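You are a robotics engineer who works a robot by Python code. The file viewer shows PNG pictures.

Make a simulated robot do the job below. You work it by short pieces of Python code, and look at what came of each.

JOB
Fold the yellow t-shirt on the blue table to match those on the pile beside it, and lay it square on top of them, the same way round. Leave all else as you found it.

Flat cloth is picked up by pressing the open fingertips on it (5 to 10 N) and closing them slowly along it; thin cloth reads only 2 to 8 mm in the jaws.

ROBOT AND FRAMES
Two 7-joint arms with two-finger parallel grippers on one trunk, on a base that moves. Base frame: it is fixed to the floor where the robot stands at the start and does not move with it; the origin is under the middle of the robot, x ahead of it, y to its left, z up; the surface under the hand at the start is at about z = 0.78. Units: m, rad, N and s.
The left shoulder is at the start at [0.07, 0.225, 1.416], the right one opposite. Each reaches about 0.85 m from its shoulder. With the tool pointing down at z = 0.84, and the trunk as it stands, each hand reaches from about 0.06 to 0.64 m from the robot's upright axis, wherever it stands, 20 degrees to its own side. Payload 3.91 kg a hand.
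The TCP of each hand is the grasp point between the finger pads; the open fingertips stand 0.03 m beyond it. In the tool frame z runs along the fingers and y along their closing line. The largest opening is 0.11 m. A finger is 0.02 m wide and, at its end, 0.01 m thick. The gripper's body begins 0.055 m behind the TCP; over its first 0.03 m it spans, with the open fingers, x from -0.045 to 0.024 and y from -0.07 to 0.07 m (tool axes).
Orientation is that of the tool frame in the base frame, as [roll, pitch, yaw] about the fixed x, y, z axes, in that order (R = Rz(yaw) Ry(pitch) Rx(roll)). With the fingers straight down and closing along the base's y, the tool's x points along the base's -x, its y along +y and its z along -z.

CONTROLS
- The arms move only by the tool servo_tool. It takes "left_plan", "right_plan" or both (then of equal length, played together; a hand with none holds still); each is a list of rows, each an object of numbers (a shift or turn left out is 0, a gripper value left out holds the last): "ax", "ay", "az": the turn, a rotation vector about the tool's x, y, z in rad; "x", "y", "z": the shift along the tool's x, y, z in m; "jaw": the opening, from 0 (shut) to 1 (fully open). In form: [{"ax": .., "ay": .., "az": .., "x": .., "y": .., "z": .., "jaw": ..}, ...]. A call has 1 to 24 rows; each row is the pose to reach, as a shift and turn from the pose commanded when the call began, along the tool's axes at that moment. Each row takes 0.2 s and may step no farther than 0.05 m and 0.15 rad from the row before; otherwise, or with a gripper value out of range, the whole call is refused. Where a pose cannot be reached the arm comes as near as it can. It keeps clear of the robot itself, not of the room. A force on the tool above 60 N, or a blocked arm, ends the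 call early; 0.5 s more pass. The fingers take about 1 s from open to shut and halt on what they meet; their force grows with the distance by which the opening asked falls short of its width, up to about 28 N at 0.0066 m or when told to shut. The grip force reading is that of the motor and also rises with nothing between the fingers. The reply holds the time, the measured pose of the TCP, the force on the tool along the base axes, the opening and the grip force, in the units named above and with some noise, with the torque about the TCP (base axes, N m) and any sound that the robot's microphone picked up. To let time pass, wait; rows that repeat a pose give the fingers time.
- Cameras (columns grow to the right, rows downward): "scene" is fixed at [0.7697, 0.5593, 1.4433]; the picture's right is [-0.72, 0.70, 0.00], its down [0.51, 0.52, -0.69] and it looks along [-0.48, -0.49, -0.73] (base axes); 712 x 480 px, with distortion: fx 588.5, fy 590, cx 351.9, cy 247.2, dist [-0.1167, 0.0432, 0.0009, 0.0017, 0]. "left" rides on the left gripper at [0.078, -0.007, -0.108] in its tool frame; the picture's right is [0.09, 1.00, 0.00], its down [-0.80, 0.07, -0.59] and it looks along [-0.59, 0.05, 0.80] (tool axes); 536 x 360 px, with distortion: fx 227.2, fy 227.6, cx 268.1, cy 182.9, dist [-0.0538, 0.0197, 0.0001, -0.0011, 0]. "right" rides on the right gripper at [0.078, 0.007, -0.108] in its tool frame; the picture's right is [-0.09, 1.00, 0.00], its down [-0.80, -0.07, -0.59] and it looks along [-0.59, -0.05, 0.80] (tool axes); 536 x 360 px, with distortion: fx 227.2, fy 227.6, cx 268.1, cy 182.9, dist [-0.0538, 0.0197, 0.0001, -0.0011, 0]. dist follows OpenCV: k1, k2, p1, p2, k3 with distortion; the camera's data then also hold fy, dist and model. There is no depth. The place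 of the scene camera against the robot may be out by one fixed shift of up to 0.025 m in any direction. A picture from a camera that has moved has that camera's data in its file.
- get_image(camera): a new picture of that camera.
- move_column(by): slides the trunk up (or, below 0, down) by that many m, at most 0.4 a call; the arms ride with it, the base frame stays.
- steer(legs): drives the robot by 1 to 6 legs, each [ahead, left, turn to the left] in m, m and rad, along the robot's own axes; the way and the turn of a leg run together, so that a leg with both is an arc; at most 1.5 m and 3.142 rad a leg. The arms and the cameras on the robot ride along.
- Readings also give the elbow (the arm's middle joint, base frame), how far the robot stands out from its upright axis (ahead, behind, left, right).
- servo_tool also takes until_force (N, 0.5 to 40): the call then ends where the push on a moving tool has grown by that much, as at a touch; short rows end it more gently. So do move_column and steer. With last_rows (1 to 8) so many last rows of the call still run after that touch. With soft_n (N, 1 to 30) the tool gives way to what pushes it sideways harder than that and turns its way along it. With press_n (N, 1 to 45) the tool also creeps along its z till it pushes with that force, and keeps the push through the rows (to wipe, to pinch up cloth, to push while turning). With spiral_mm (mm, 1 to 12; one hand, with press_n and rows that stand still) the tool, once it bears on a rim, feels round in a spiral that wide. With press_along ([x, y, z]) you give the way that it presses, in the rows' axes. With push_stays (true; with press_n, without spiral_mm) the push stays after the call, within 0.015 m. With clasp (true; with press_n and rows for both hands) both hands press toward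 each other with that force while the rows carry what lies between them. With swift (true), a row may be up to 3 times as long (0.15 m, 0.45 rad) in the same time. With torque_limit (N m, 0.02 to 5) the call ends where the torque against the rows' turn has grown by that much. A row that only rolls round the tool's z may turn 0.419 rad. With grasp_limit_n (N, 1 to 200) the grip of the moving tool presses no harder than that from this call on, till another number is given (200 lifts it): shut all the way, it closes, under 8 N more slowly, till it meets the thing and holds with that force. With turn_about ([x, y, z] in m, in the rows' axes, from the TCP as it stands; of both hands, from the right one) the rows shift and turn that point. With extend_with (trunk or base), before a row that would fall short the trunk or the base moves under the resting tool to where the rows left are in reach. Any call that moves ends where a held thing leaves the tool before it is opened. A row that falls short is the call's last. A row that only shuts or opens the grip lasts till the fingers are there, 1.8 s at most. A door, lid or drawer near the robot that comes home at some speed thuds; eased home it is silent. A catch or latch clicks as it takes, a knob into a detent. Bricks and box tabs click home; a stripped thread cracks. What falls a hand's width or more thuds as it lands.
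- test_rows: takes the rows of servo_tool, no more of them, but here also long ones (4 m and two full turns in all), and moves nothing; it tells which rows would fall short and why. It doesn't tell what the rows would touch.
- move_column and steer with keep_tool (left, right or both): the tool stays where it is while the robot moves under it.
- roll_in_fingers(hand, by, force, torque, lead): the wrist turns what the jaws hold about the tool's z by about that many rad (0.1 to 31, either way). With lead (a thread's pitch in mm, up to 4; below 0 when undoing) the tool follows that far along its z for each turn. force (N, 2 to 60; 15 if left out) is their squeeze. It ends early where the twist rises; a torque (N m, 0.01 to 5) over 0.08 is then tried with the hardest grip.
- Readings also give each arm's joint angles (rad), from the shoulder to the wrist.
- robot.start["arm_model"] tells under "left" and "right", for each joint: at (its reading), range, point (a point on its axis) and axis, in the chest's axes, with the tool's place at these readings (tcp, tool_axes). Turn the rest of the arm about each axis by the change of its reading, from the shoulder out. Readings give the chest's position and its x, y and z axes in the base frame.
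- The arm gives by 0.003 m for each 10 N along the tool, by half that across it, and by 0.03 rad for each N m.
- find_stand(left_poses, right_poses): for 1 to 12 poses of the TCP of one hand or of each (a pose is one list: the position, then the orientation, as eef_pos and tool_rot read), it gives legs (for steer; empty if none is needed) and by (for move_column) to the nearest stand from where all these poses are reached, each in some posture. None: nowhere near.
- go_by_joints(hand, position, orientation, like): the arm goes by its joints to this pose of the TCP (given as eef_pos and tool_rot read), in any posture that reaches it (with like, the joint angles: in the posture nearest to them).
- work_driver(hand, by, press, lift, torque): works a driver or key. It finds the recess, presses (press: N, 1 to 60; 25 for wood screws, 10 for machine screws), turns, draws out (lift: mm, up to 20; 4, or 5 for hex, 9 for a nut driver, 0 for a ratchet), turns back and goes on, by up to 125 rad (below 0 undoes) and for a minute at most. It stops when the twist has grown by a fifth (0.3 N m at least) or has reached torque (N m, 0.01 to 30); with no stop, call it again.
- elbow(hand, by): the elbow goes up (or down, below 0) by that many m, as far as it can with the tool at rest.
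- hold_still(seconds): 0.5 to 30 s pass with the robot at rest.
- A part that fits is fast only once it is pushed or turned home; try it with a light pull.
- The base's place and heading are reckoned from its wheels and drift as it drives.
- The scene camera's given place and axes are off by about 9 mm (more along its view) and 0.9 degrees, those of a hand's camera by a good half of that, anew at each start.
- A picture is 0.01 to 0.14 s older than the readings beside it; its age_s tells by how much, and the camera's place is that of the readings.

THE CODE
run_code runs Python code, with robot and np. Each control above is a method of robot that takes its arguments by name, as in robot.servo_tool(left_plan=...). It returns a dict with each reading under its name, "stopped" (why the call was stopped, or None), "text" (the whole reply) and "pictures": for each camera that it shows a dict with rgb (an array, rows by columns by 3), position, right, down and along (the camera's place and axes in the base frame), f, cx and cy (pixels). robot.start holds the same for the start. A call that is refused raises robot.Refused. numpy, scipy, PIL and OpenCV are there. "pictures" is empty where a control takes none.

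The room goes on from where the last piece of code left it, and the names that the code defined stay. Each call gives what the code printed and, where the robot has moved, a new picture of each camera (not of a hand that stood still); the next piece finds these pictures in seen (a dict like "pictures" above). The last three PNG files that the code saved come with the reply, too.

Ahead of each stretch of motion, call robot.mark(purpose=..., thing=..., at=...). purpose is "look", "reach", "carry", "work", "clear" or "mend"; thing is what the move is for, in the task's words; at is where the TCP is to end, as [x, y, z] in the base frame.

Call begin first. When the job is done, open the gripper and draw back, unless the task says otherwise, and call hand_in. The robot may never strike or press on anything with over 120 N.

Request:
begin()

```text
The code runs in /workdir/runs/start0.
time_s: 0.0
left_eef_pos: [0.4345, 0.4343, 0.9791]
left_tool_rot: [3.142, -0.002, 3.142]
left_contact_force: [0.0, 0.0, 0.0]
left_torque: [0.0, 0.0, 0.0]
left_grip_width: 0.1102
left_grip_force: 0.1
left_joint angles: [0.113, 0.072, 0.506, 1.628, 0.038, -1.763, -0.55]
left_elbow: [0.121, 0.256, 1.121]
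right_eef_pos: [0.3685, -0.0688, 0.9955]
right_tool_rot: [3.142, -0.002, -3.142]
right_contact_force: [0.0, 0.0, 0.0]
right_torque: [0.0, 0.0, 0.0]
right_grip_width: 0.1102
right_grip_force: 0.0
right_joint angles: [-0.117, 0.063, -0.482, 1.957, 0.005, -1.822, 0.48]
right_elbow: [0.053, -0.234, 1.116]
trunk travel left (down, up): [-0.911, 0.029]
robot x, y, heading: [0.0015, -0.0016, 0.002]
stands out: [0.49, 0.26, 0.5, 0.3]
chest position: [0.0038, 0.0015, 1.4158]
chest axes: [[1.0, 0.0, -0.0027], [0.0, 1.0, -0.001], [0.0027, 0.001, 1.0]]
at 0 s; pictures: scene, right, left
```

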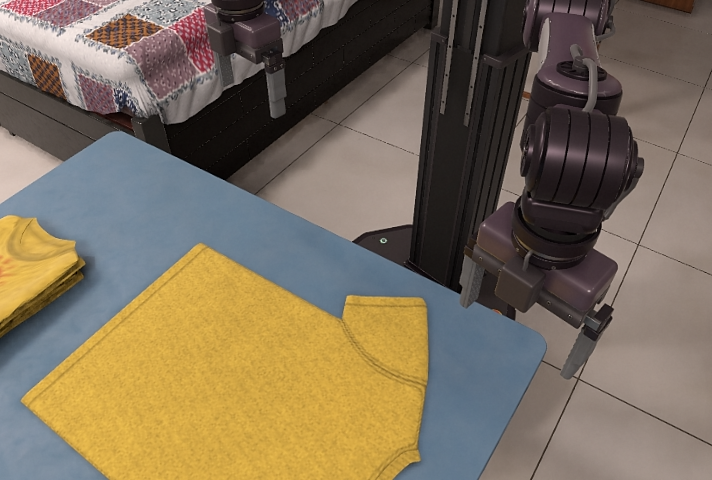

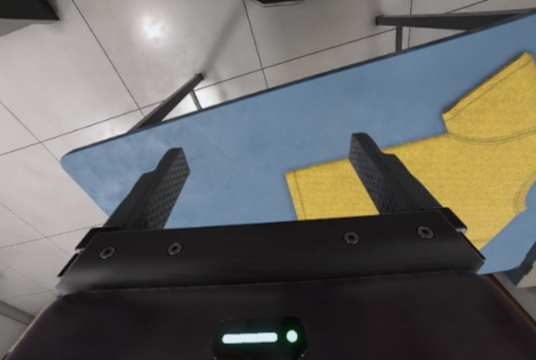

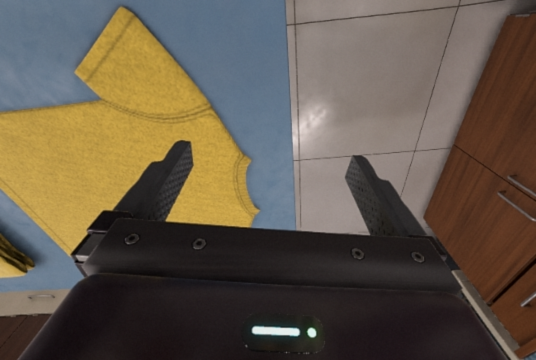

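```python
import numpy as np, cv2
from PIL import Image
S=robot.start
print(S.keys())
for k,v in S['pictures'].items():
    print(k,{a:(b if a!='rgb' else b.shape) for a,b in v.items()})
print(S['arm_model'])
for k in ['scene','left','right']:
    im=Image.fromarray(S['pictures'][k]['rgb']); im.resize((im.width*2,im.height*2),Image.LANCZOS).save(f'{k}0.png')
```

```text
dict_keys(['stopped', 'text', 'time_s', 'left_eef_pos', 'left_tool_rot', 'left_contact_force', 'left_torque', 'left_grip_width', 'left_grip_force', 'left_joint angles', 'left_elbow', 'right_eef_pos', 'right_tool_rot', 'right_contact_force', 'right_torque', 'right_grip_width', 'right_grip_force', 'right_joint angles', 'right_elbow', 'trunk travel left (down, up)', 'robot x, y, heading', 'stands out', 'chest position', 'chest axes', 'pictures', 'arm_model'])
scene {'position': array([0.7697, 0.5593, 1.4433]), 'right': array([-0.7185,  0.6955,  0.    ]), 'down': array([ 0.5054,  0.5222, -0.6869]), 'along': array([-0.4777, -0.4936, -0.7267]), 'f': 588.5, 'cx': 351.9, 'cy': 247.2, 'fy': 590.0, 'dist': array([-0.1167,  0.0432,  0.0009,  0.0017,  0.    ]), 'model': 'radial', 'age_s': 0.087, 'rgb': (480, 712, 3)}
right {'position': array([ 0.2919, -0.0617,  1.1043]), 'right': array([ 0.0884,  0.9961, -0.0011]), 'down': array([ 0.8018, -0.0705,  0.5934]), 'along': array([ 0.5911, -0.0534, -0.8049]), 'f': 227.2, 'cx': 268.1, 'cy': 182.9, 'fy': 227.6, 'dist': array([-0.0538,  0.0197,  0.0001, -0.0011,  0.    ]), 'model': 'radial', 'age_s': 0.026, 'rgb': (360, 536, 3)}
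left {'position': array([0.3575, 0.4277, 1.0872]), 'right': array([-0.0882,  0.9961, -0.001 ]), 'down': array([0.8015, 0.0716, 0.5937]), 'along': array([ 0.5914,  0.0515, -0.8047]), 'f': 227.2, 'cx': 268.1, 'cy': 182.9, 'fy': 227.6, 'dist': array([-0.0538,  0.0197,  0.0001, -0.0011,  0.    ]), 'model': 'radial', 'age_s': 0.031, 'rgb': (360, 536, 3)}
{'left': {'at': [0.11414, 0.07208, 0.50632, 1.62926, 0.0391, -1.76226, -0.54908], 'range': [[-1.15192, 2.96706], [-0.40143, 2.56563], [-2.56563, 2.56563], [0.03491, 2.51327], [-1.46608, 1.46608], [-2.00713, 2.00713], [-3.00197, 3.00197]], 'point': [[0.0662, 0.1535, 0.0005], [0.0662, 0.2235, 0.0006], [0.0767, 0.2301, -0.0885], [0.1184, 0.2551, -0.2938], [0.3657, 0.3935, -0.258], [0.4285, 0.4319, -0.2433], [0.4287, 0.432, -0.2983]], 'axis': [[0.0, -1.0, -0.001], [0.9932, -0.0001, 0.1165], [-0.1162, -0.0731, 0.9905], [0.489, -0.8723, -0.007], [-0.1664, -0.1012, 0.9808], [0.522, -0.8529, 0.0006], [-0.0042, -0.0018, 1.0]], 'slides': [False, False, False, False, False, False, False], 'tcp': [0.4293, 0.4322, -0.4333], 'tool_axes': [[-1.0, -0.0002, -0.0042], [-0.0002, 1.0, 0.0018], [0.0042, 0.0018, -1.0]]}, 'right': {'at': [-0.11676, 0.06248, -0.48101, 1.95582, 0.00559, -1.82247, 0.47979], 'range': [[-1.15192, 2.96706], [-0.40143, 2.56563], [-2.56563, 2.56563], [0.03491, 2.51327], [-1.46608, 1.46608], [-2.00713, 2.00713], [-3.00197, 3.00197]], 'point': [[0.0662, -0.1565, 0.0002], [0.0662, -0.2265, 0.0001], [0.056, -0.232, -0.0891], [0.0497, -0.2357, -0.2999], [0.2981, -0.1047, -0.2472], [0.3625, -0.0713, -0.2283], [0.3627, -0.0712, -0.2833]], 'axis': [[0.0, -1.0, -0.001], [-0.9935, -0.0001, 0.1138], [-0.1136, -0.0614, -0.9916], [0.466, -0.8848, 0.0014], [0.2243, 0.1166, -0.9675], [0.4613, -0.8872, 0.0], [0.0035, 0.0018, -1.0]], 'slides':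 [False, False, False, False, False, False, False], 'tcp': [0.3631, -0.0709, -0.4183], 'tool_axes': [[-1.0, 0.0003, -0.0035], [0.0003, 1.0, 0.0018], [0.0035, 0.0018, -1.0]]}}
at 0 s; pictures: scene0.png, left0.png, right0.png
```

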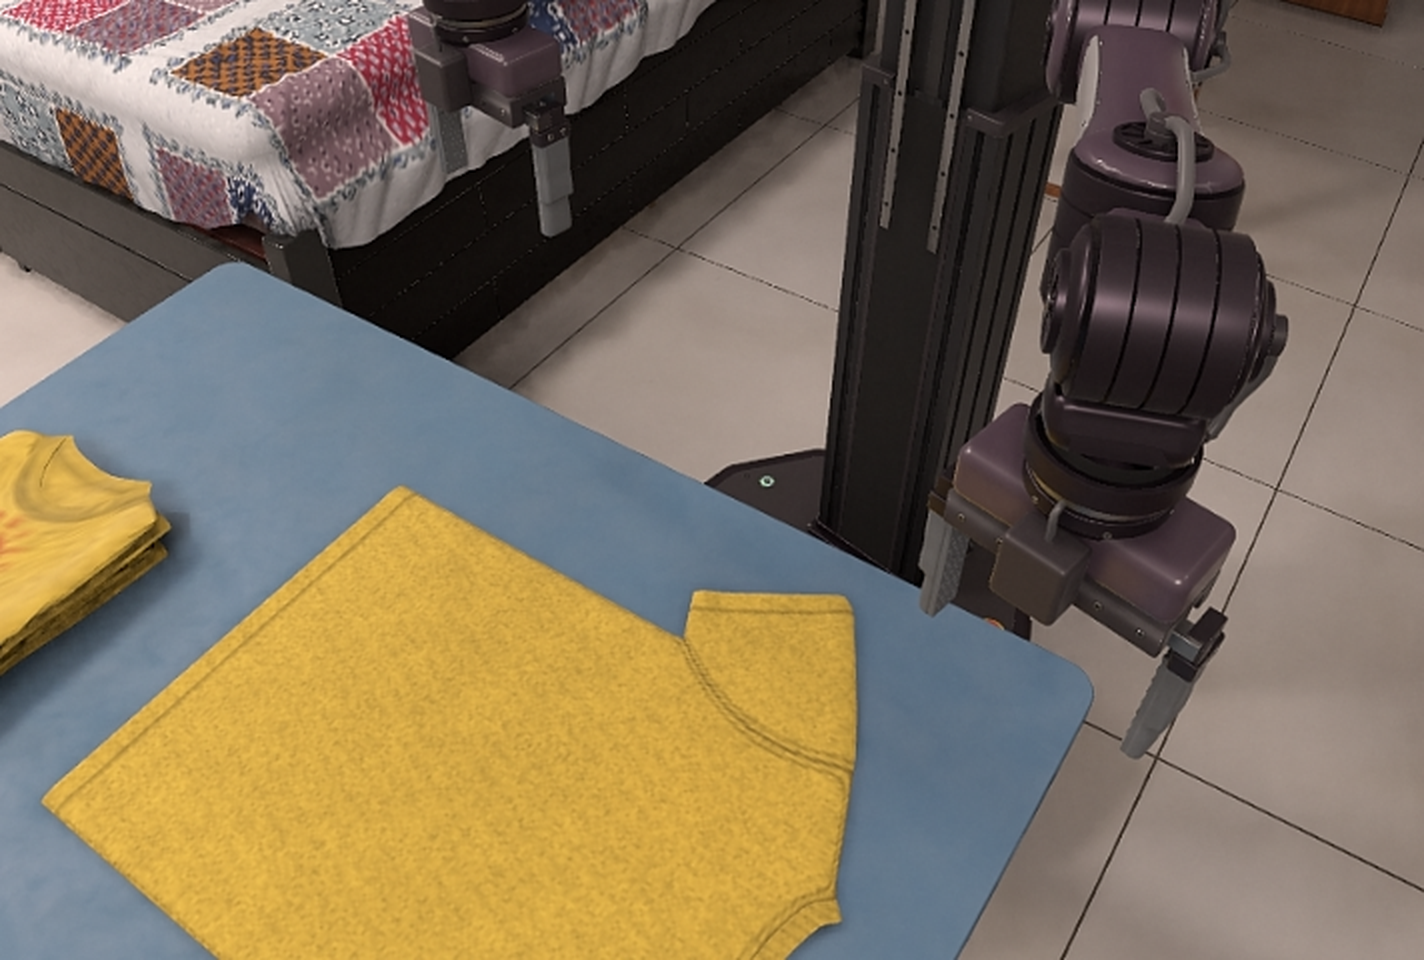

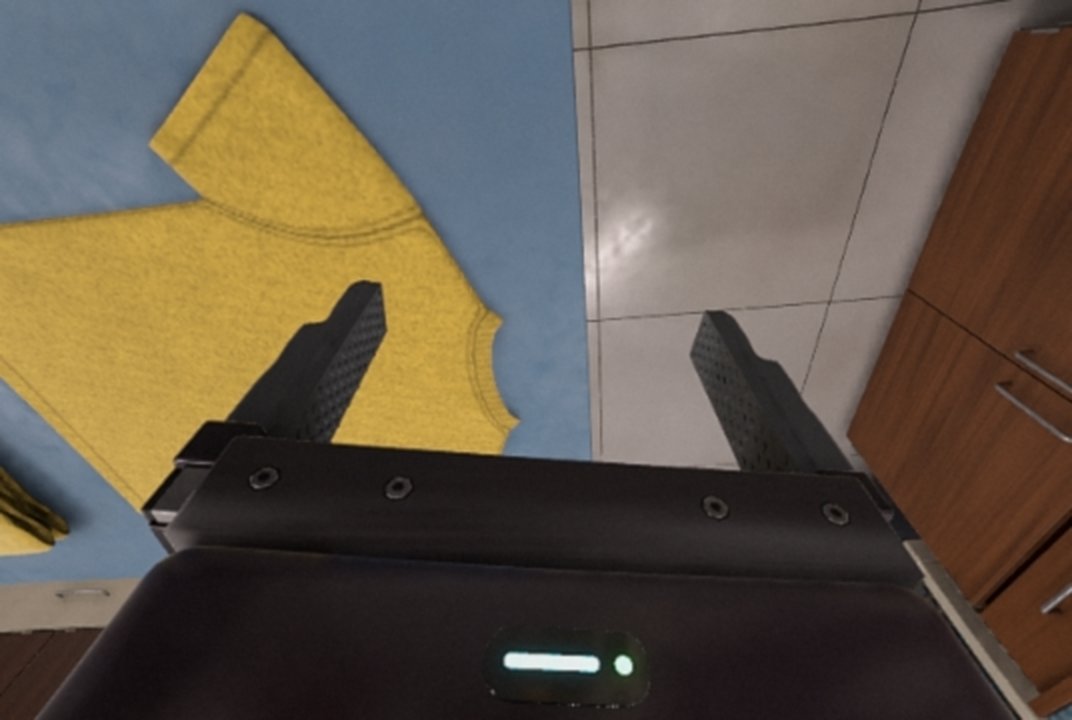

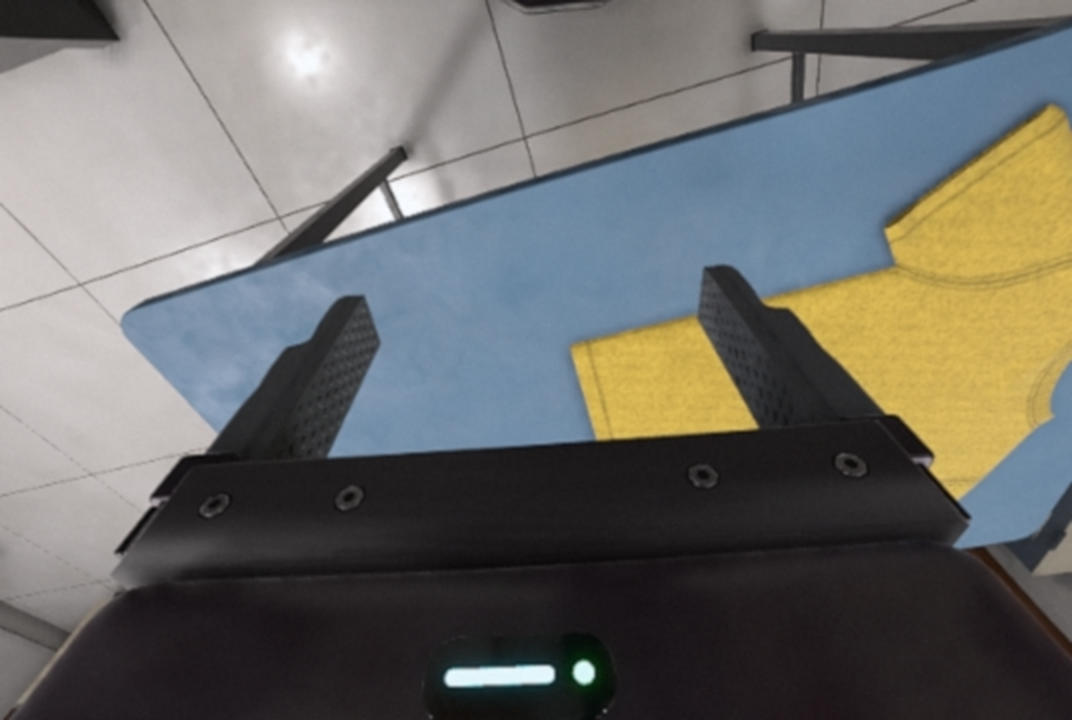

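```python
def cam(p):
    R=np.array([p['right'],p['down'],p['along']],float)
    K=np.array([[p['f'],0,p['cx']],[0,p.get('fy',p['f']),p['cy']],[0,0,1.]])
    return np.array(p['position'],float),R,K,np.array(p['dist'],float)
def proj(p,P):
    c,R,K,d=cam(p); P=np.asarray(P,float); Q=(P-c)@R.T
    z=Q[...,2]; x=Q[...,0]/z; y=Q[...,1]/z
    r2=x*x+y*y; k=1+d[0]*r2+d[1]*r2*r2+d[4]*r2**3
    xd=x*k+2*d[2]*x*y+d[3]*(r2+2*x*x); yd=y*k+d[2]*(r2+2*y*y)+2*d[3]*x*y
    u=K[0,0]*xd+K[0,2]; v=K[1,1]*yd+K[1,2]
    u=np.where(z>0.01,u,-1e4); 
    return np.stack([u,v],-1)
def ray(p,uv):
    c,R,K,d=cam(p)
    q=cv2.undistortPointsIter(np.array(uv,float).reshape(-1,1,2),K,d,None,None,(3,50,1e-9)).reshape(-1,2)
    D=np.c_[q,np.ones(len(q))]@R
    return c,D/np.linalg.norm(D,axis=1)[:,None]
def bp(p,uv,z=0.78):
    c,D=ray(p,uv); t=(z-c[2])/D[:,2]
    return (c+D*t[:,None])
def tri(obs):
    A=np.zeros((3,3));b=np.zeros(3)
    for p,uv in obs:
        c,D=ray(p,[uv]);d=D[0];M=np.eye(3)-np.outer(d,d);A+=M;b+=M@c
    X=np.linalg.solve(A,b)
    return X,[np.round(proj(p,X)-uv,1) for p,uv in obs]
def top(p,z=0.78,xr=(0.05,1.05),yr=(-0.75,0.6),res=0.001,grid=True,name=None):
    xs=np.arange(xr[1],xr[0],-res); ys=np.arange(yr[1],yr[0],-res)
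    X,Y=np.meshgrid(xs,ys,indexing='ij')
    uv=proj(p,np.stack([X,Y,np.full_like(X,z)],-1)).astype(np.float32)
    im=cv2.remap(p['rgb'],uv[...,0],uv[...,1],cv2.INTER_CUBIC)
    if grid:
        im=im.copy(); ov=im.copy()
        for x in np.arange(np.ceil(xr[0]*10)/10,xr[1],0.1):
            r=int(round((xr[1]-x)/res)); cv2.line(ov,(0,r),(im.shape[1],r),(255,255,255),1); cv2.putText(im,f'{x:.1f}',(2,r-2),0,0.45,(255,0,0),1);cv2.putText(ov,f'{x:.1f}',(2,r-2),0,0.45,(255,0,0),1)
        for y in np.arange(np.ceil(yr[0]*10)/10,yr[1],0.1):
            r=int(round((yr[1]-y)/res)); cv2.line(ov,(r,0),(r,im.shape[0]),(255,255,255),1); cv2.putText(im,f'{y:.1f}',(r+2,12),0,0.45,(255,0,0),1);cv2.putText(ov,f'{y:.1f}',(r+2,12),0,0.45,(255,0,0),1)
        im=cv2.addWeighted(im,0.7,ov,0.3,0)
    if name: Image.fromarray(im).save(name)
    return im
P0=S['pictures']
for k in P0: top(P0[k],name=f'top_{k}.png')
```

```text
at 0 s; pictures: top_scene.png, top_right.png, top_left.png
```

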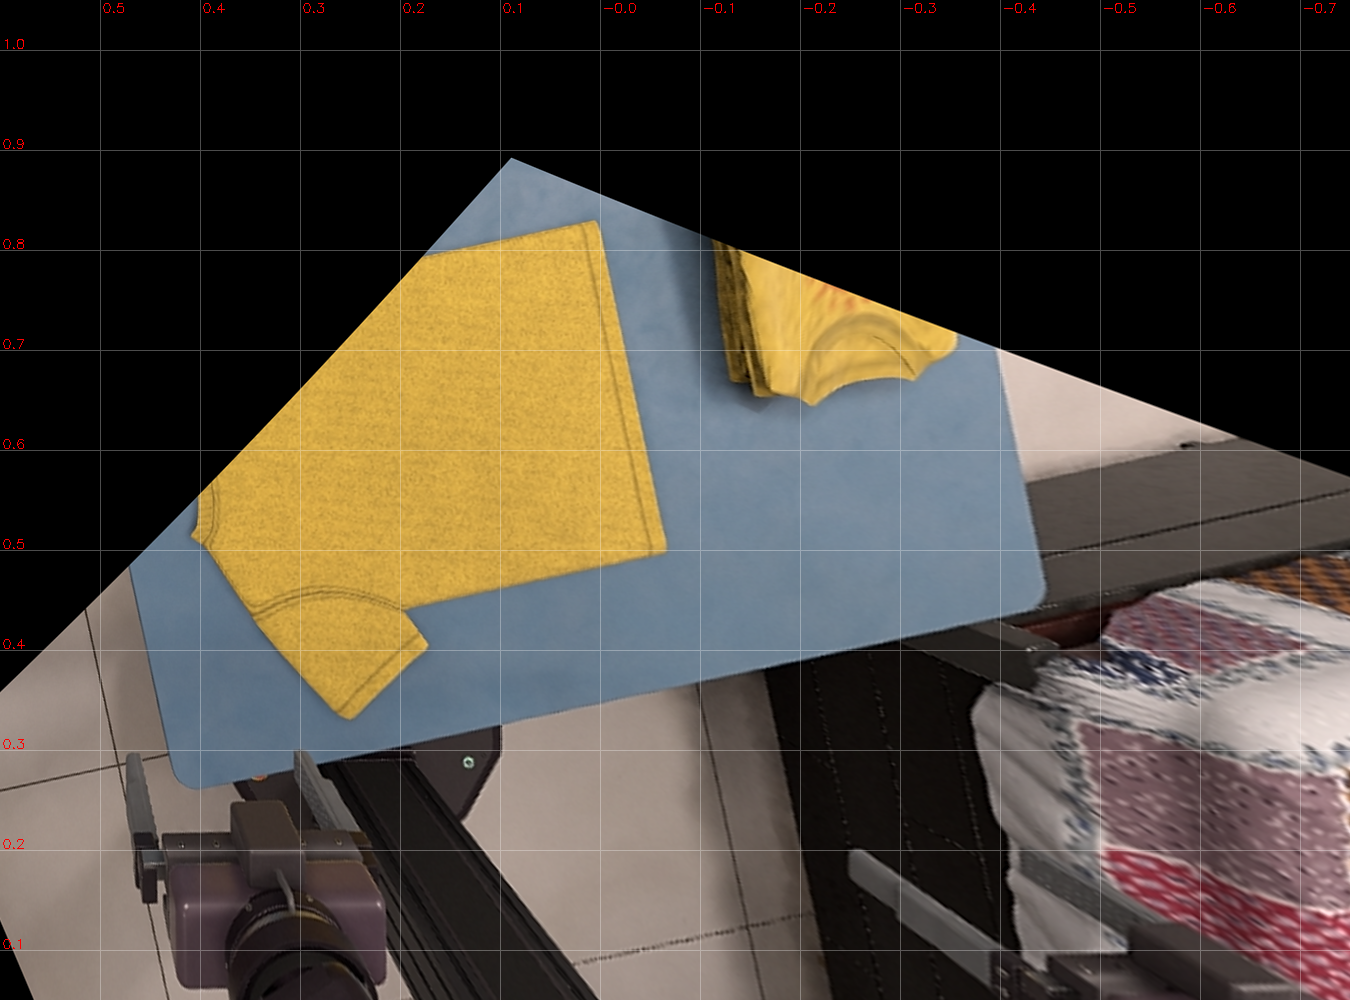

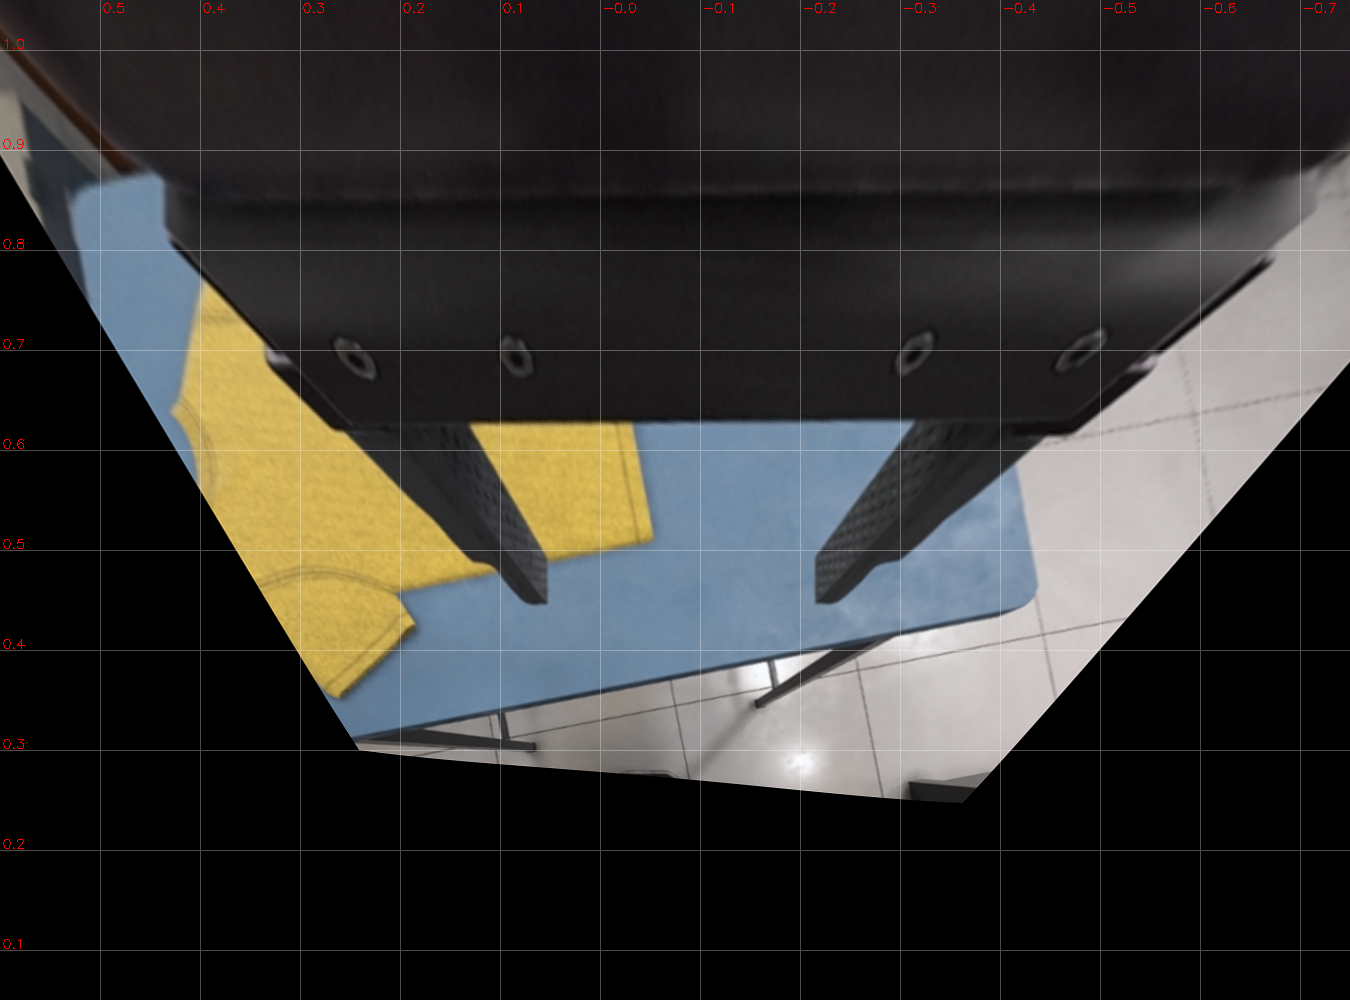

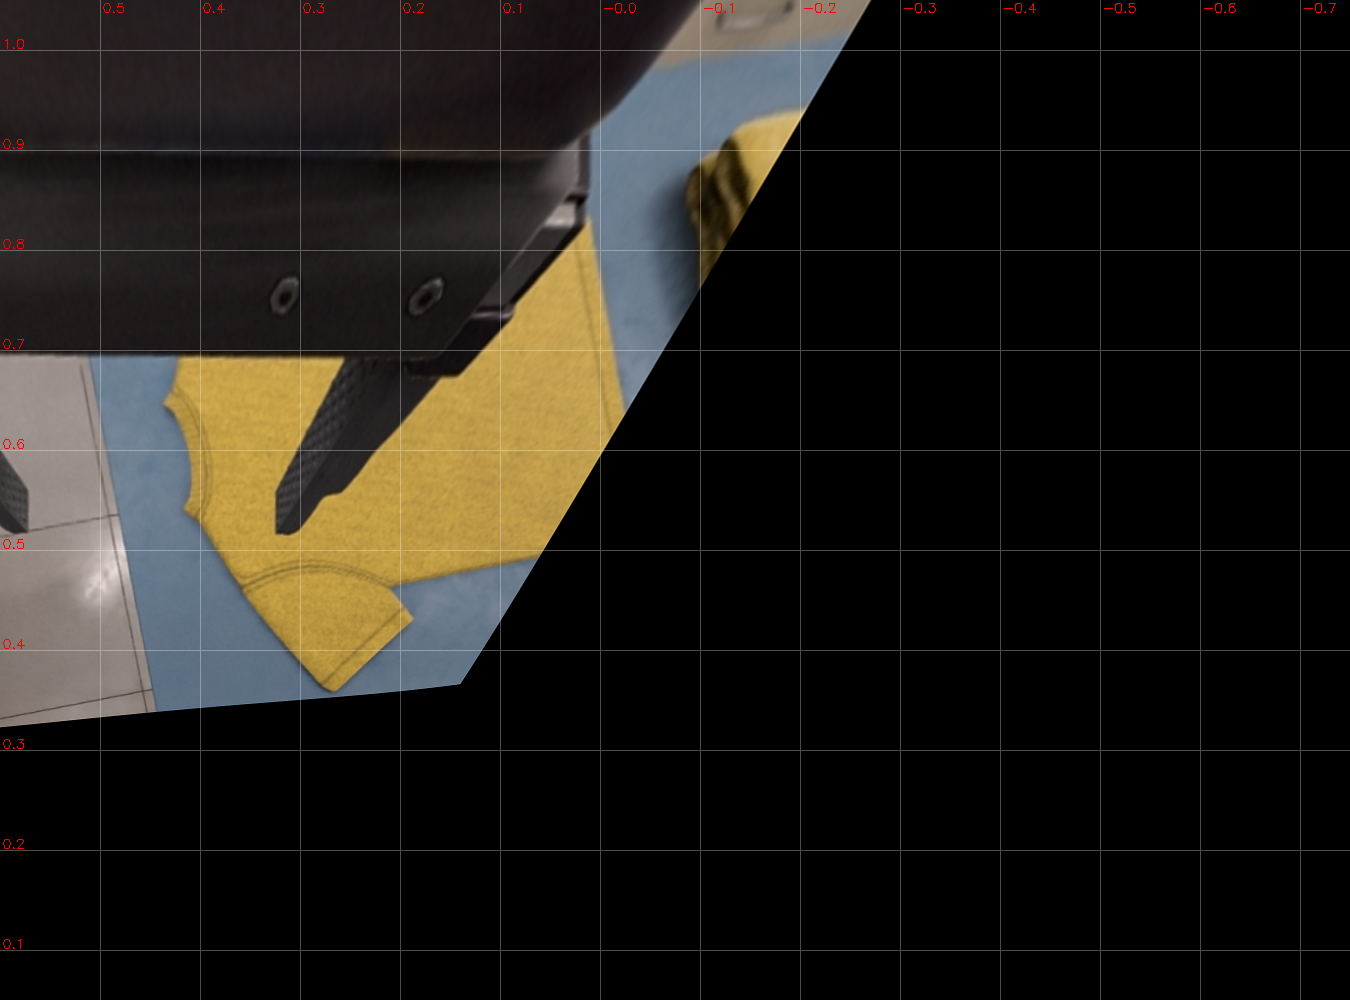

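```python
def avg(camname,n=6):
    ps=[]
    for i in range(n):
        r=robot.get_image(camera=camname)
        ps.append(r['pictures'][camname])
    p=dict(ps[-1]); p['rgb']=np.clip(np.mean([q['rgb'].astype(float) for q in ps],0),0,255).astype(np.uint8)
    return p
def crop(p,box,s,name,gamma=1.0):
    im=p['rgb']
    if gamma!=1: im=(255*(im/255.)**gamma).astype(np.uint8)
    im=Image.fromarray(im).crop(box); im=im.resize((im.width*s,im.height*s),Image.BICUBIC); im.save(name)
A0={k:avg(k) for k in ['scene','left','right']}
crop(A0['scene'],(0,190,130,360),7,'c1.png',0.7)
crop(A0['left'],(0,200,120,330),8,'c2.png',0.7)
crop(A0['scene'],(330,0,712,400),3,'c3.png',0.55)
```

```text
at 0 s; pictures: c1.png, c2.png, c3.png
```

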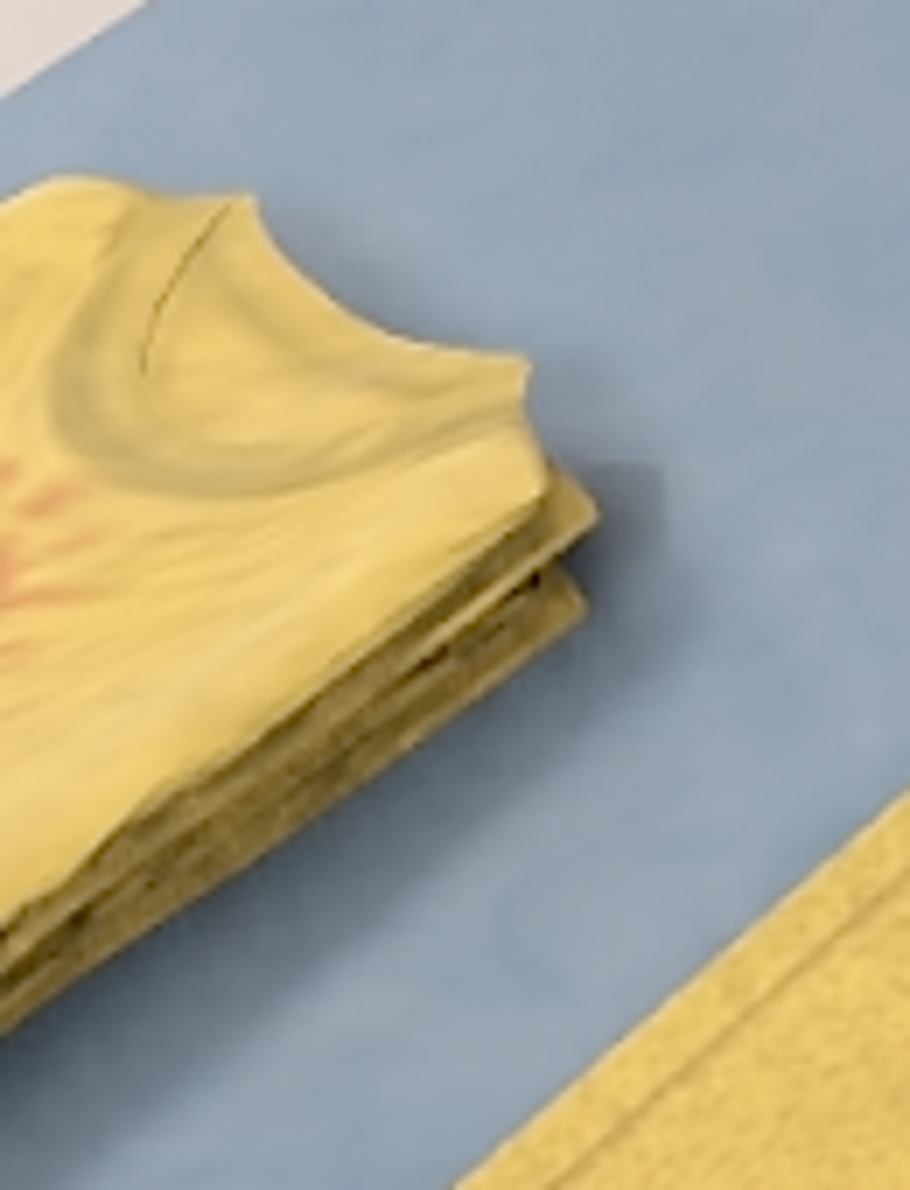

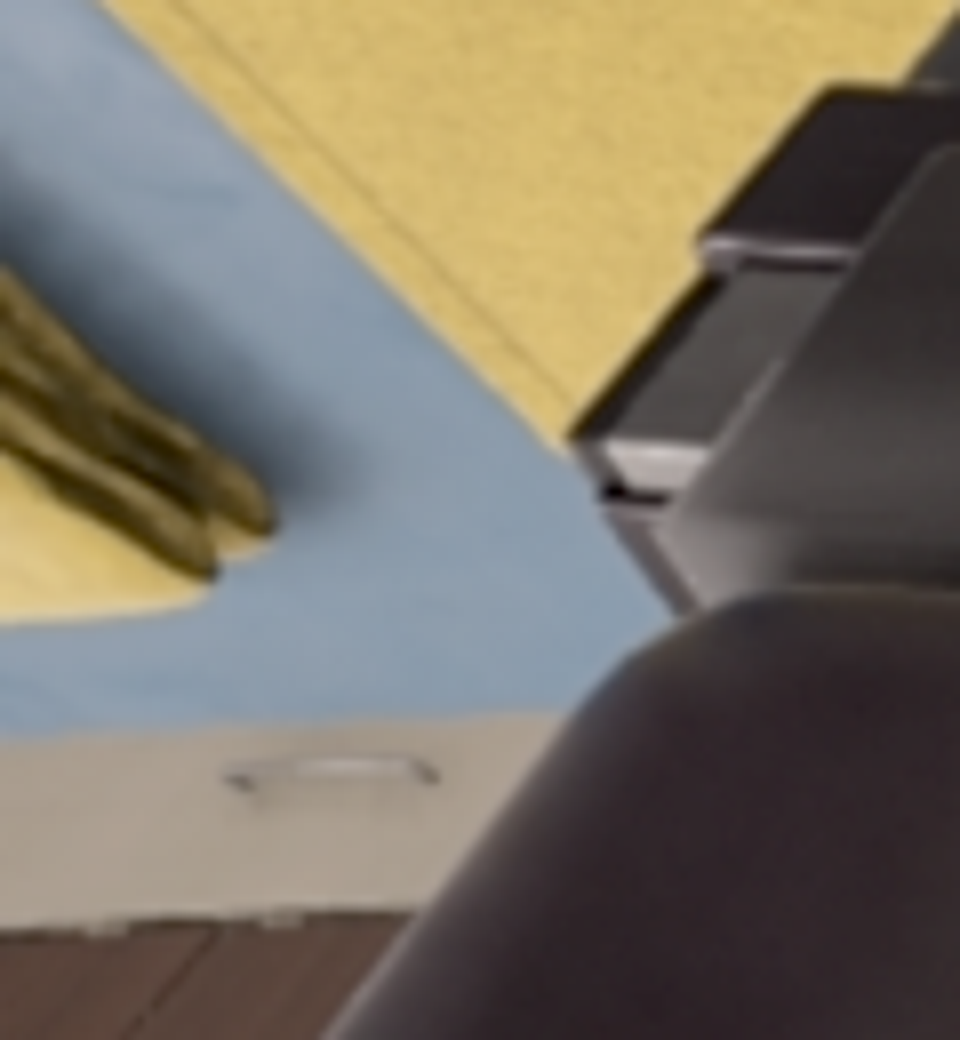

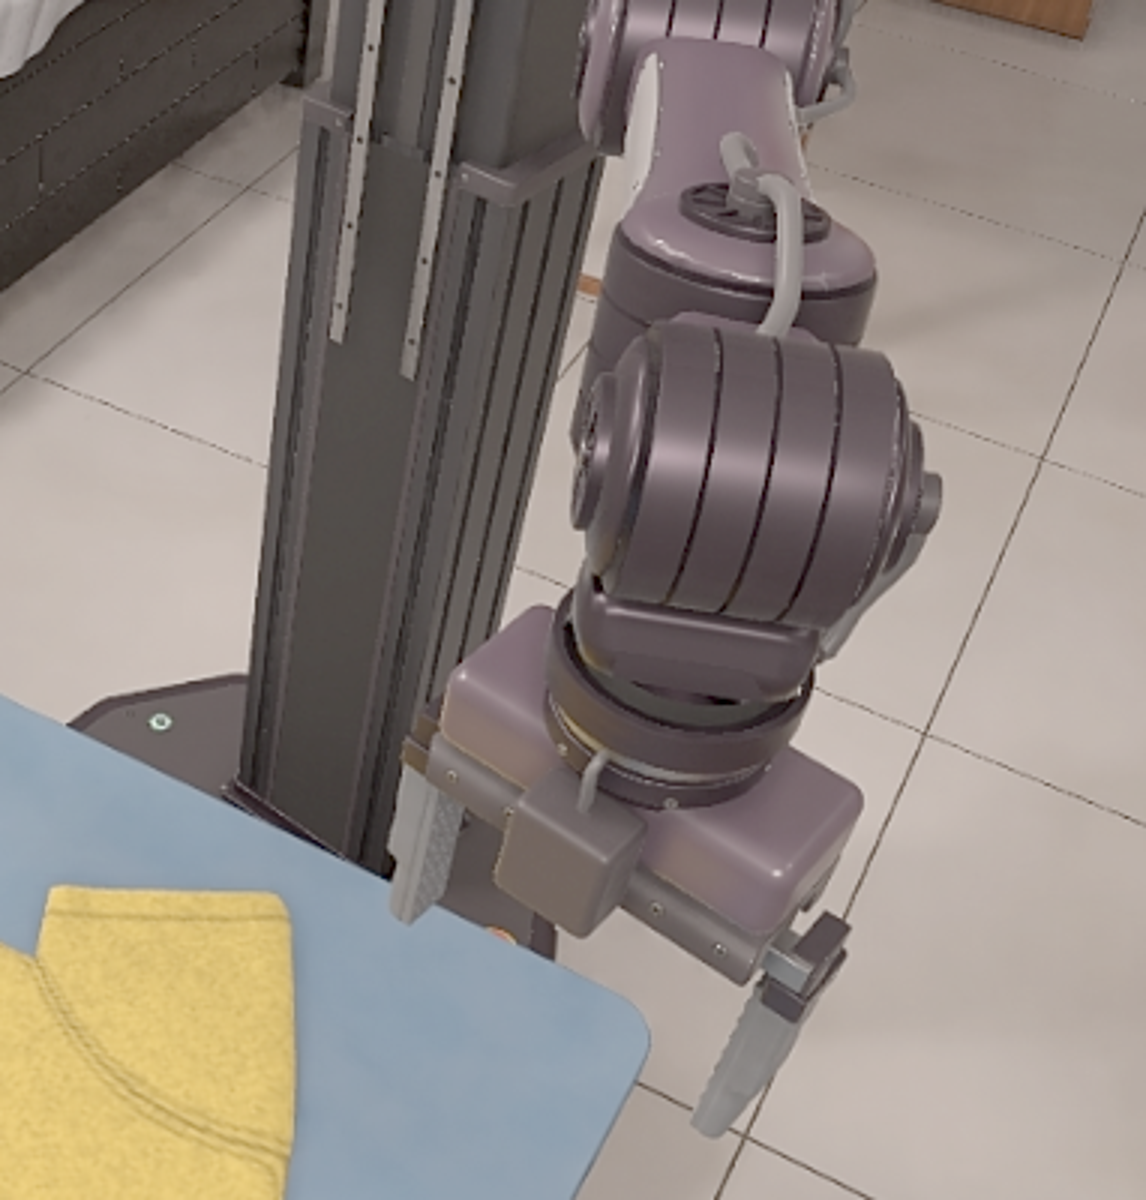

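```python
def cropg(p,box,s,name,gamma=1.0,step=20):
    im=p['rgb']
    if gamma!=1: im=(255*(im/255.)**gamma).astype(np.uint8)
    im=Image.fromarray(im).crop(box); im=np.array(im.resize((im.width*s,im.height*s),Image.BICUBIC))
    for x in range((box[0]//step+1)*step,box[2],step):
        X=int((x-box[0]+0.5)*s); cv2.line(im,(X,0),(X,8),(255,0,0),1); cv2.putText(im,str(x),(X-10,20),0,0.35,(255,0,0),1)
    for y in range((box[1]//step+1)*step,box[3],step):
        Y=int((y-box[1]+0.5)*s); cv2.line(im,(0,Y),(8,Y),(255,0,0),1); cv2.putText(im,str(y),(10,Y+4),0,0.35,(255,0,0),1)
    Image.fromarray(im).save(name)
def ymask(p):
    im=p['rgb'].astype(float); return (im[...,0]+im[...,1])/2-im[...,2]
from scipy import ndimage as ndi
for k in A0:
    m=(ymask(A0[k])>45).astype(np.uint8)
    cs,_=cv2.findContours(m,cv2.RETR_EXTERNAL,cv2.CHAIN_APPROX_NONE)
    for c in cs:
        if cv2.contourArea(c)>400:
            print(k,cv2.approxPolyDP(c,1.5,True).reshape(-1,2).tolist())
cropg(A0['right'],(100,0,536,140),3,'c1.png',0.7)
top(A0['right'],z=0.0,xr=(-0.1,1.2),yr=(-0.9,0.9),res=0.0015,name='c2.png')
top(A0['scene'],z=0.0,xr=(-1.0,0.5),yr=(-1.2,0.8),res=0.0015,name='c3.png')
```

```text
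scene [[21, 400], [109, 479], [392, 479], [410, 462], [419, 460], [417, 437], [427, 378], [426, 308], [421, 298], [349, 295], [346, 298], [342, 318], [339, 319], [200, 243], [193, 247], [27, 392]]
scene [[35, 218], [9, 215], [0, 219], [0, 328], [12, 318], [14, 320], [8, 328], [0, 332], [0, 335], [40, 308], [45, 303], [43, 301], [47, 297], [51, 300], [82, 277], [80, 274], [76, 276], [72, 274], [84, 264], [74, 250], [74, 241], [51, 236], [39, 226]]
left [[0, 112], [0, 188], [68, 254], [86, 235], [86, 229], [103, 210], [111, 210], [139, 178], [146, 167], [152, 161], [163, 159], [168, 150], [178, 140], [187, 140], [191, 143], [193, 166], [166, 221], [248, 227], [254, 214], [258, 211], [251, 203], [245, 187], [245, 170], [250, 160], [239, 150], [206, 99], [182, 69], [139, 20], [122, 7], [114, 14], [75, 71], [101, 97], [100, 100], [46, 108]]
right [[378, 212], [347, 158], [286, 173], [299, 219], [372, 215]]
right [[527, 53], [511, 62], [443, 114], [448, 130], [446, 134], [382, 150], [385, 153], [394, 154], [442, 206], [448, 207], [467, 227], [465, 236], [476, 248], [482, 246], [524, 208], [524, 196], [535, 179], [535, 65], [531, 56]]
at 0 s; pictures: c1.png, c2.png, c3.png
```

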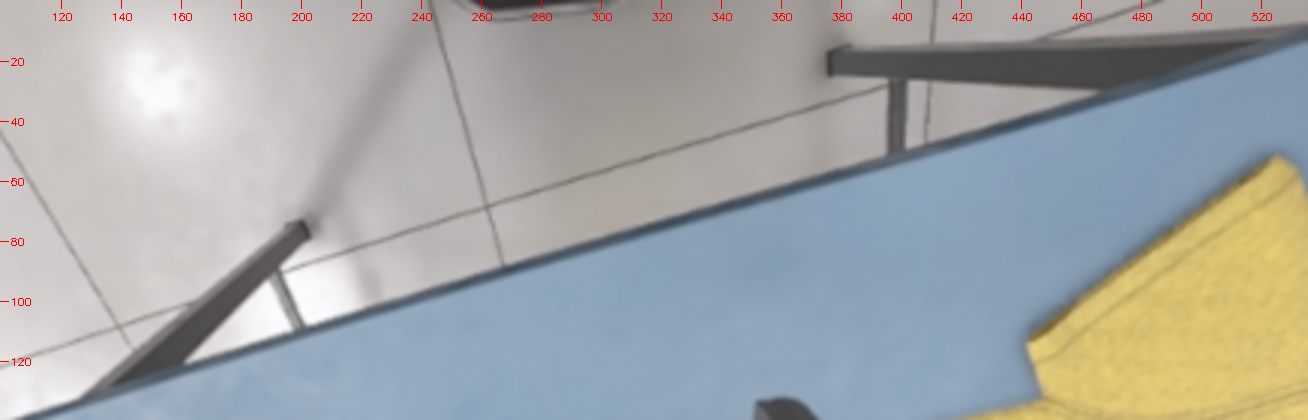

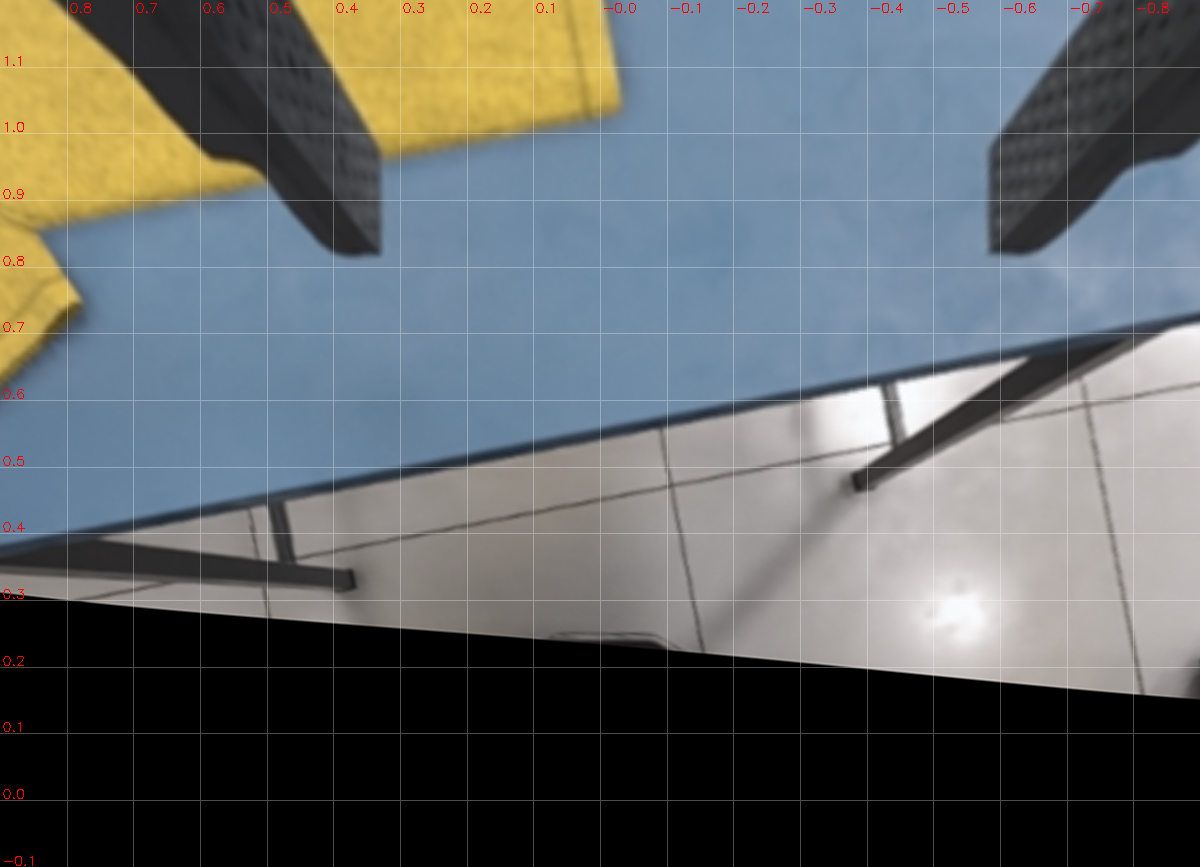

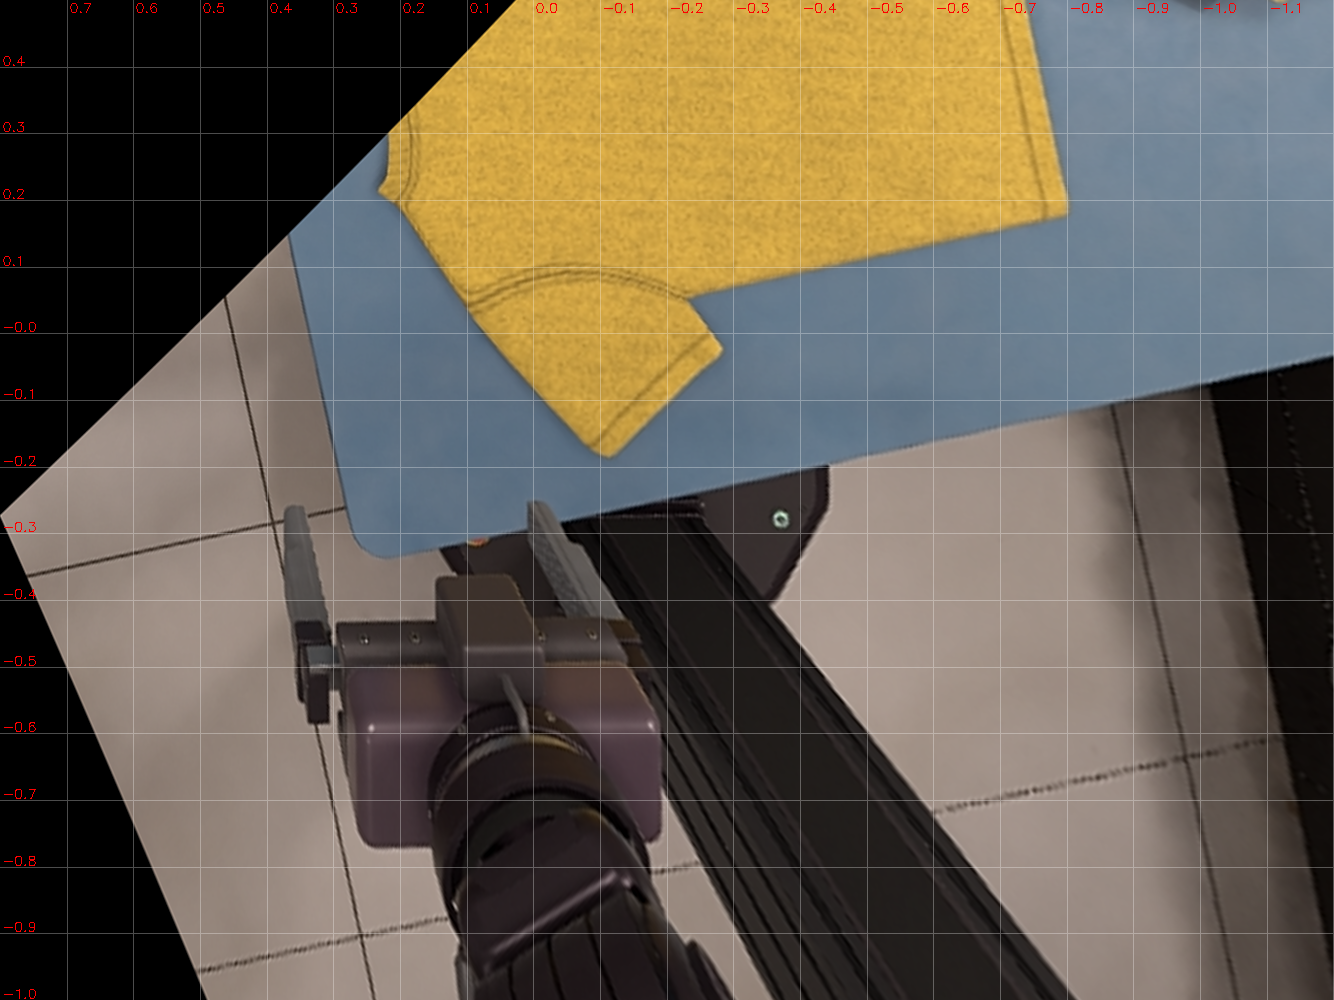

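```python
from scipy.spatial.transform import Rotation as Rot
from scipy.optimize import least_squares
def mosaic(items,name,h=12,s=12):
    tiles=[]
    for p,uv in items:
        u,v=int(round(uv[0])),int(round(uv[1]))
        im=np.pad(p['rgb'],((h,h),(h,h),(0,0)))[v:v+2*h+1,u:u+2*h+1]
        im=cv2.resize(im,None,fx=s,fy=s,interpolation=cv2.INTER_CUBIC)
        X=int((uv[0]-u+h+0.5)*s);Y=int((uv[1]-v+h+0.5)*s)
        cv2.drawMarker(im,(X,Y),(255,0,0),0,10,1); cv2.putText(im,f'{uv[0]:.1f},{uv[1]:.1f}',(3,12),0,0.45,(255,0,0),1)
        tiles.append(im)
    while len(tiles)%5: tiles.append(np.zeros_like(tiles[0]))
    Image.fromarray(np.vstack([np.hstack(tiles[i:i+5]) for i in range(0,len(tiles),5)])).save(name)
obs={'hemN':{'scene':(200,243),'right':(285.5,173)},
'hemF':{'scene':(20.5,400),'left':(70,256)},
'pitN':{'scene':(341,319),'left':(102,99.5),'right':(447.5,132.5)},
'slvlo':{'scene':(346.5,296),'left':(74.5,72),'right':(442,114)},
'slvhi':{'scene':(424,297.5),'left':(122,6),'right':(526,52)},
'neckN':{'scene':(420.5,460.5),'left':(251,160)},
'neckF':{'left':(259.5,210),'right':(526,208)},
'shN':{'scene':(427,384),'left':(210.5,104.5)}}
mosaic([(A0[c],uv) for k in obs for c,uv in obs[k].items()],'c1.png')
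for k in obs:
    print(k,{c:np.round(bp(A0[c],[uv])[0,:2],3).tolist() for c,uv in obs[k].items()},np.round(tri([(A0[c],np.array(uv)) for c,uv in obs[k].items()])[0],3))
def toolR(rot): return Rot.from_euler('xyz',rot).as_matrix()
tips=[]
for h in ['left','right']:
    R=toolR(S[h+'_tool_rot']);t=np.array(S[h+'_eef_pos'])
    for sy in (-1,1):
        X=t+R@np.array([0,sy*0.06,0.03]); tips.append(X); print(h,sy,proj(A0['scene'],X).round(1), proj(A0[h],X).round(1))
mosaic([(A0['scene'],proj(A0['scene'],X)) for X in tips],'c2.png',h=24,s=6)
```

```text
hemN {'scene': [0.499, -0.064], 'right': [0.512, -0.052]} [ 0.504 -0.052  0.792]
hemF {'scene': [0.829, 0.005], 'left': [0.831, 0.013]} [0.83  0.011 0.782]
pitN {'scene': [0.44, 0.197], 'left': [0.464, 0.212], 'right': [0.457, 0.205]} [0.455 0.207 0.787]
slvlo {'scene': [0.406, 0.173], 'left': [0.431, 0.188], 'right': [0.426, 0.186]} [0.423 0.185 0.789]
slvhi {'scene': [0.328, 0.252], 'left': [0.359, 0.268], 'right': [0.352, 0.264]} [0.35  0.263 0.789]
neckN {'scene': [0.514, 0.41], 'left': [0.541, 0.417]} [0.525 0.417 0.808]
neckF {'left': [0.646, 0.437], 'right': [0.638, 0.429]} [0.646 0.437 0.776]
shN {'scene': [0.432, 0.348], 'left': [0.459, 0.358]} [0.449 0.362 0.814]
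left -1 [459.6 317.8] [180.4 147.5]
left 1 [557.  390.2] [352.1 160.9]
right -1 [226.4  92.4] [183.8 160. ]
right 1 [275.8 124.9] [355.  146.8]
at 0 s; pictures: c1.png, c2.png
```

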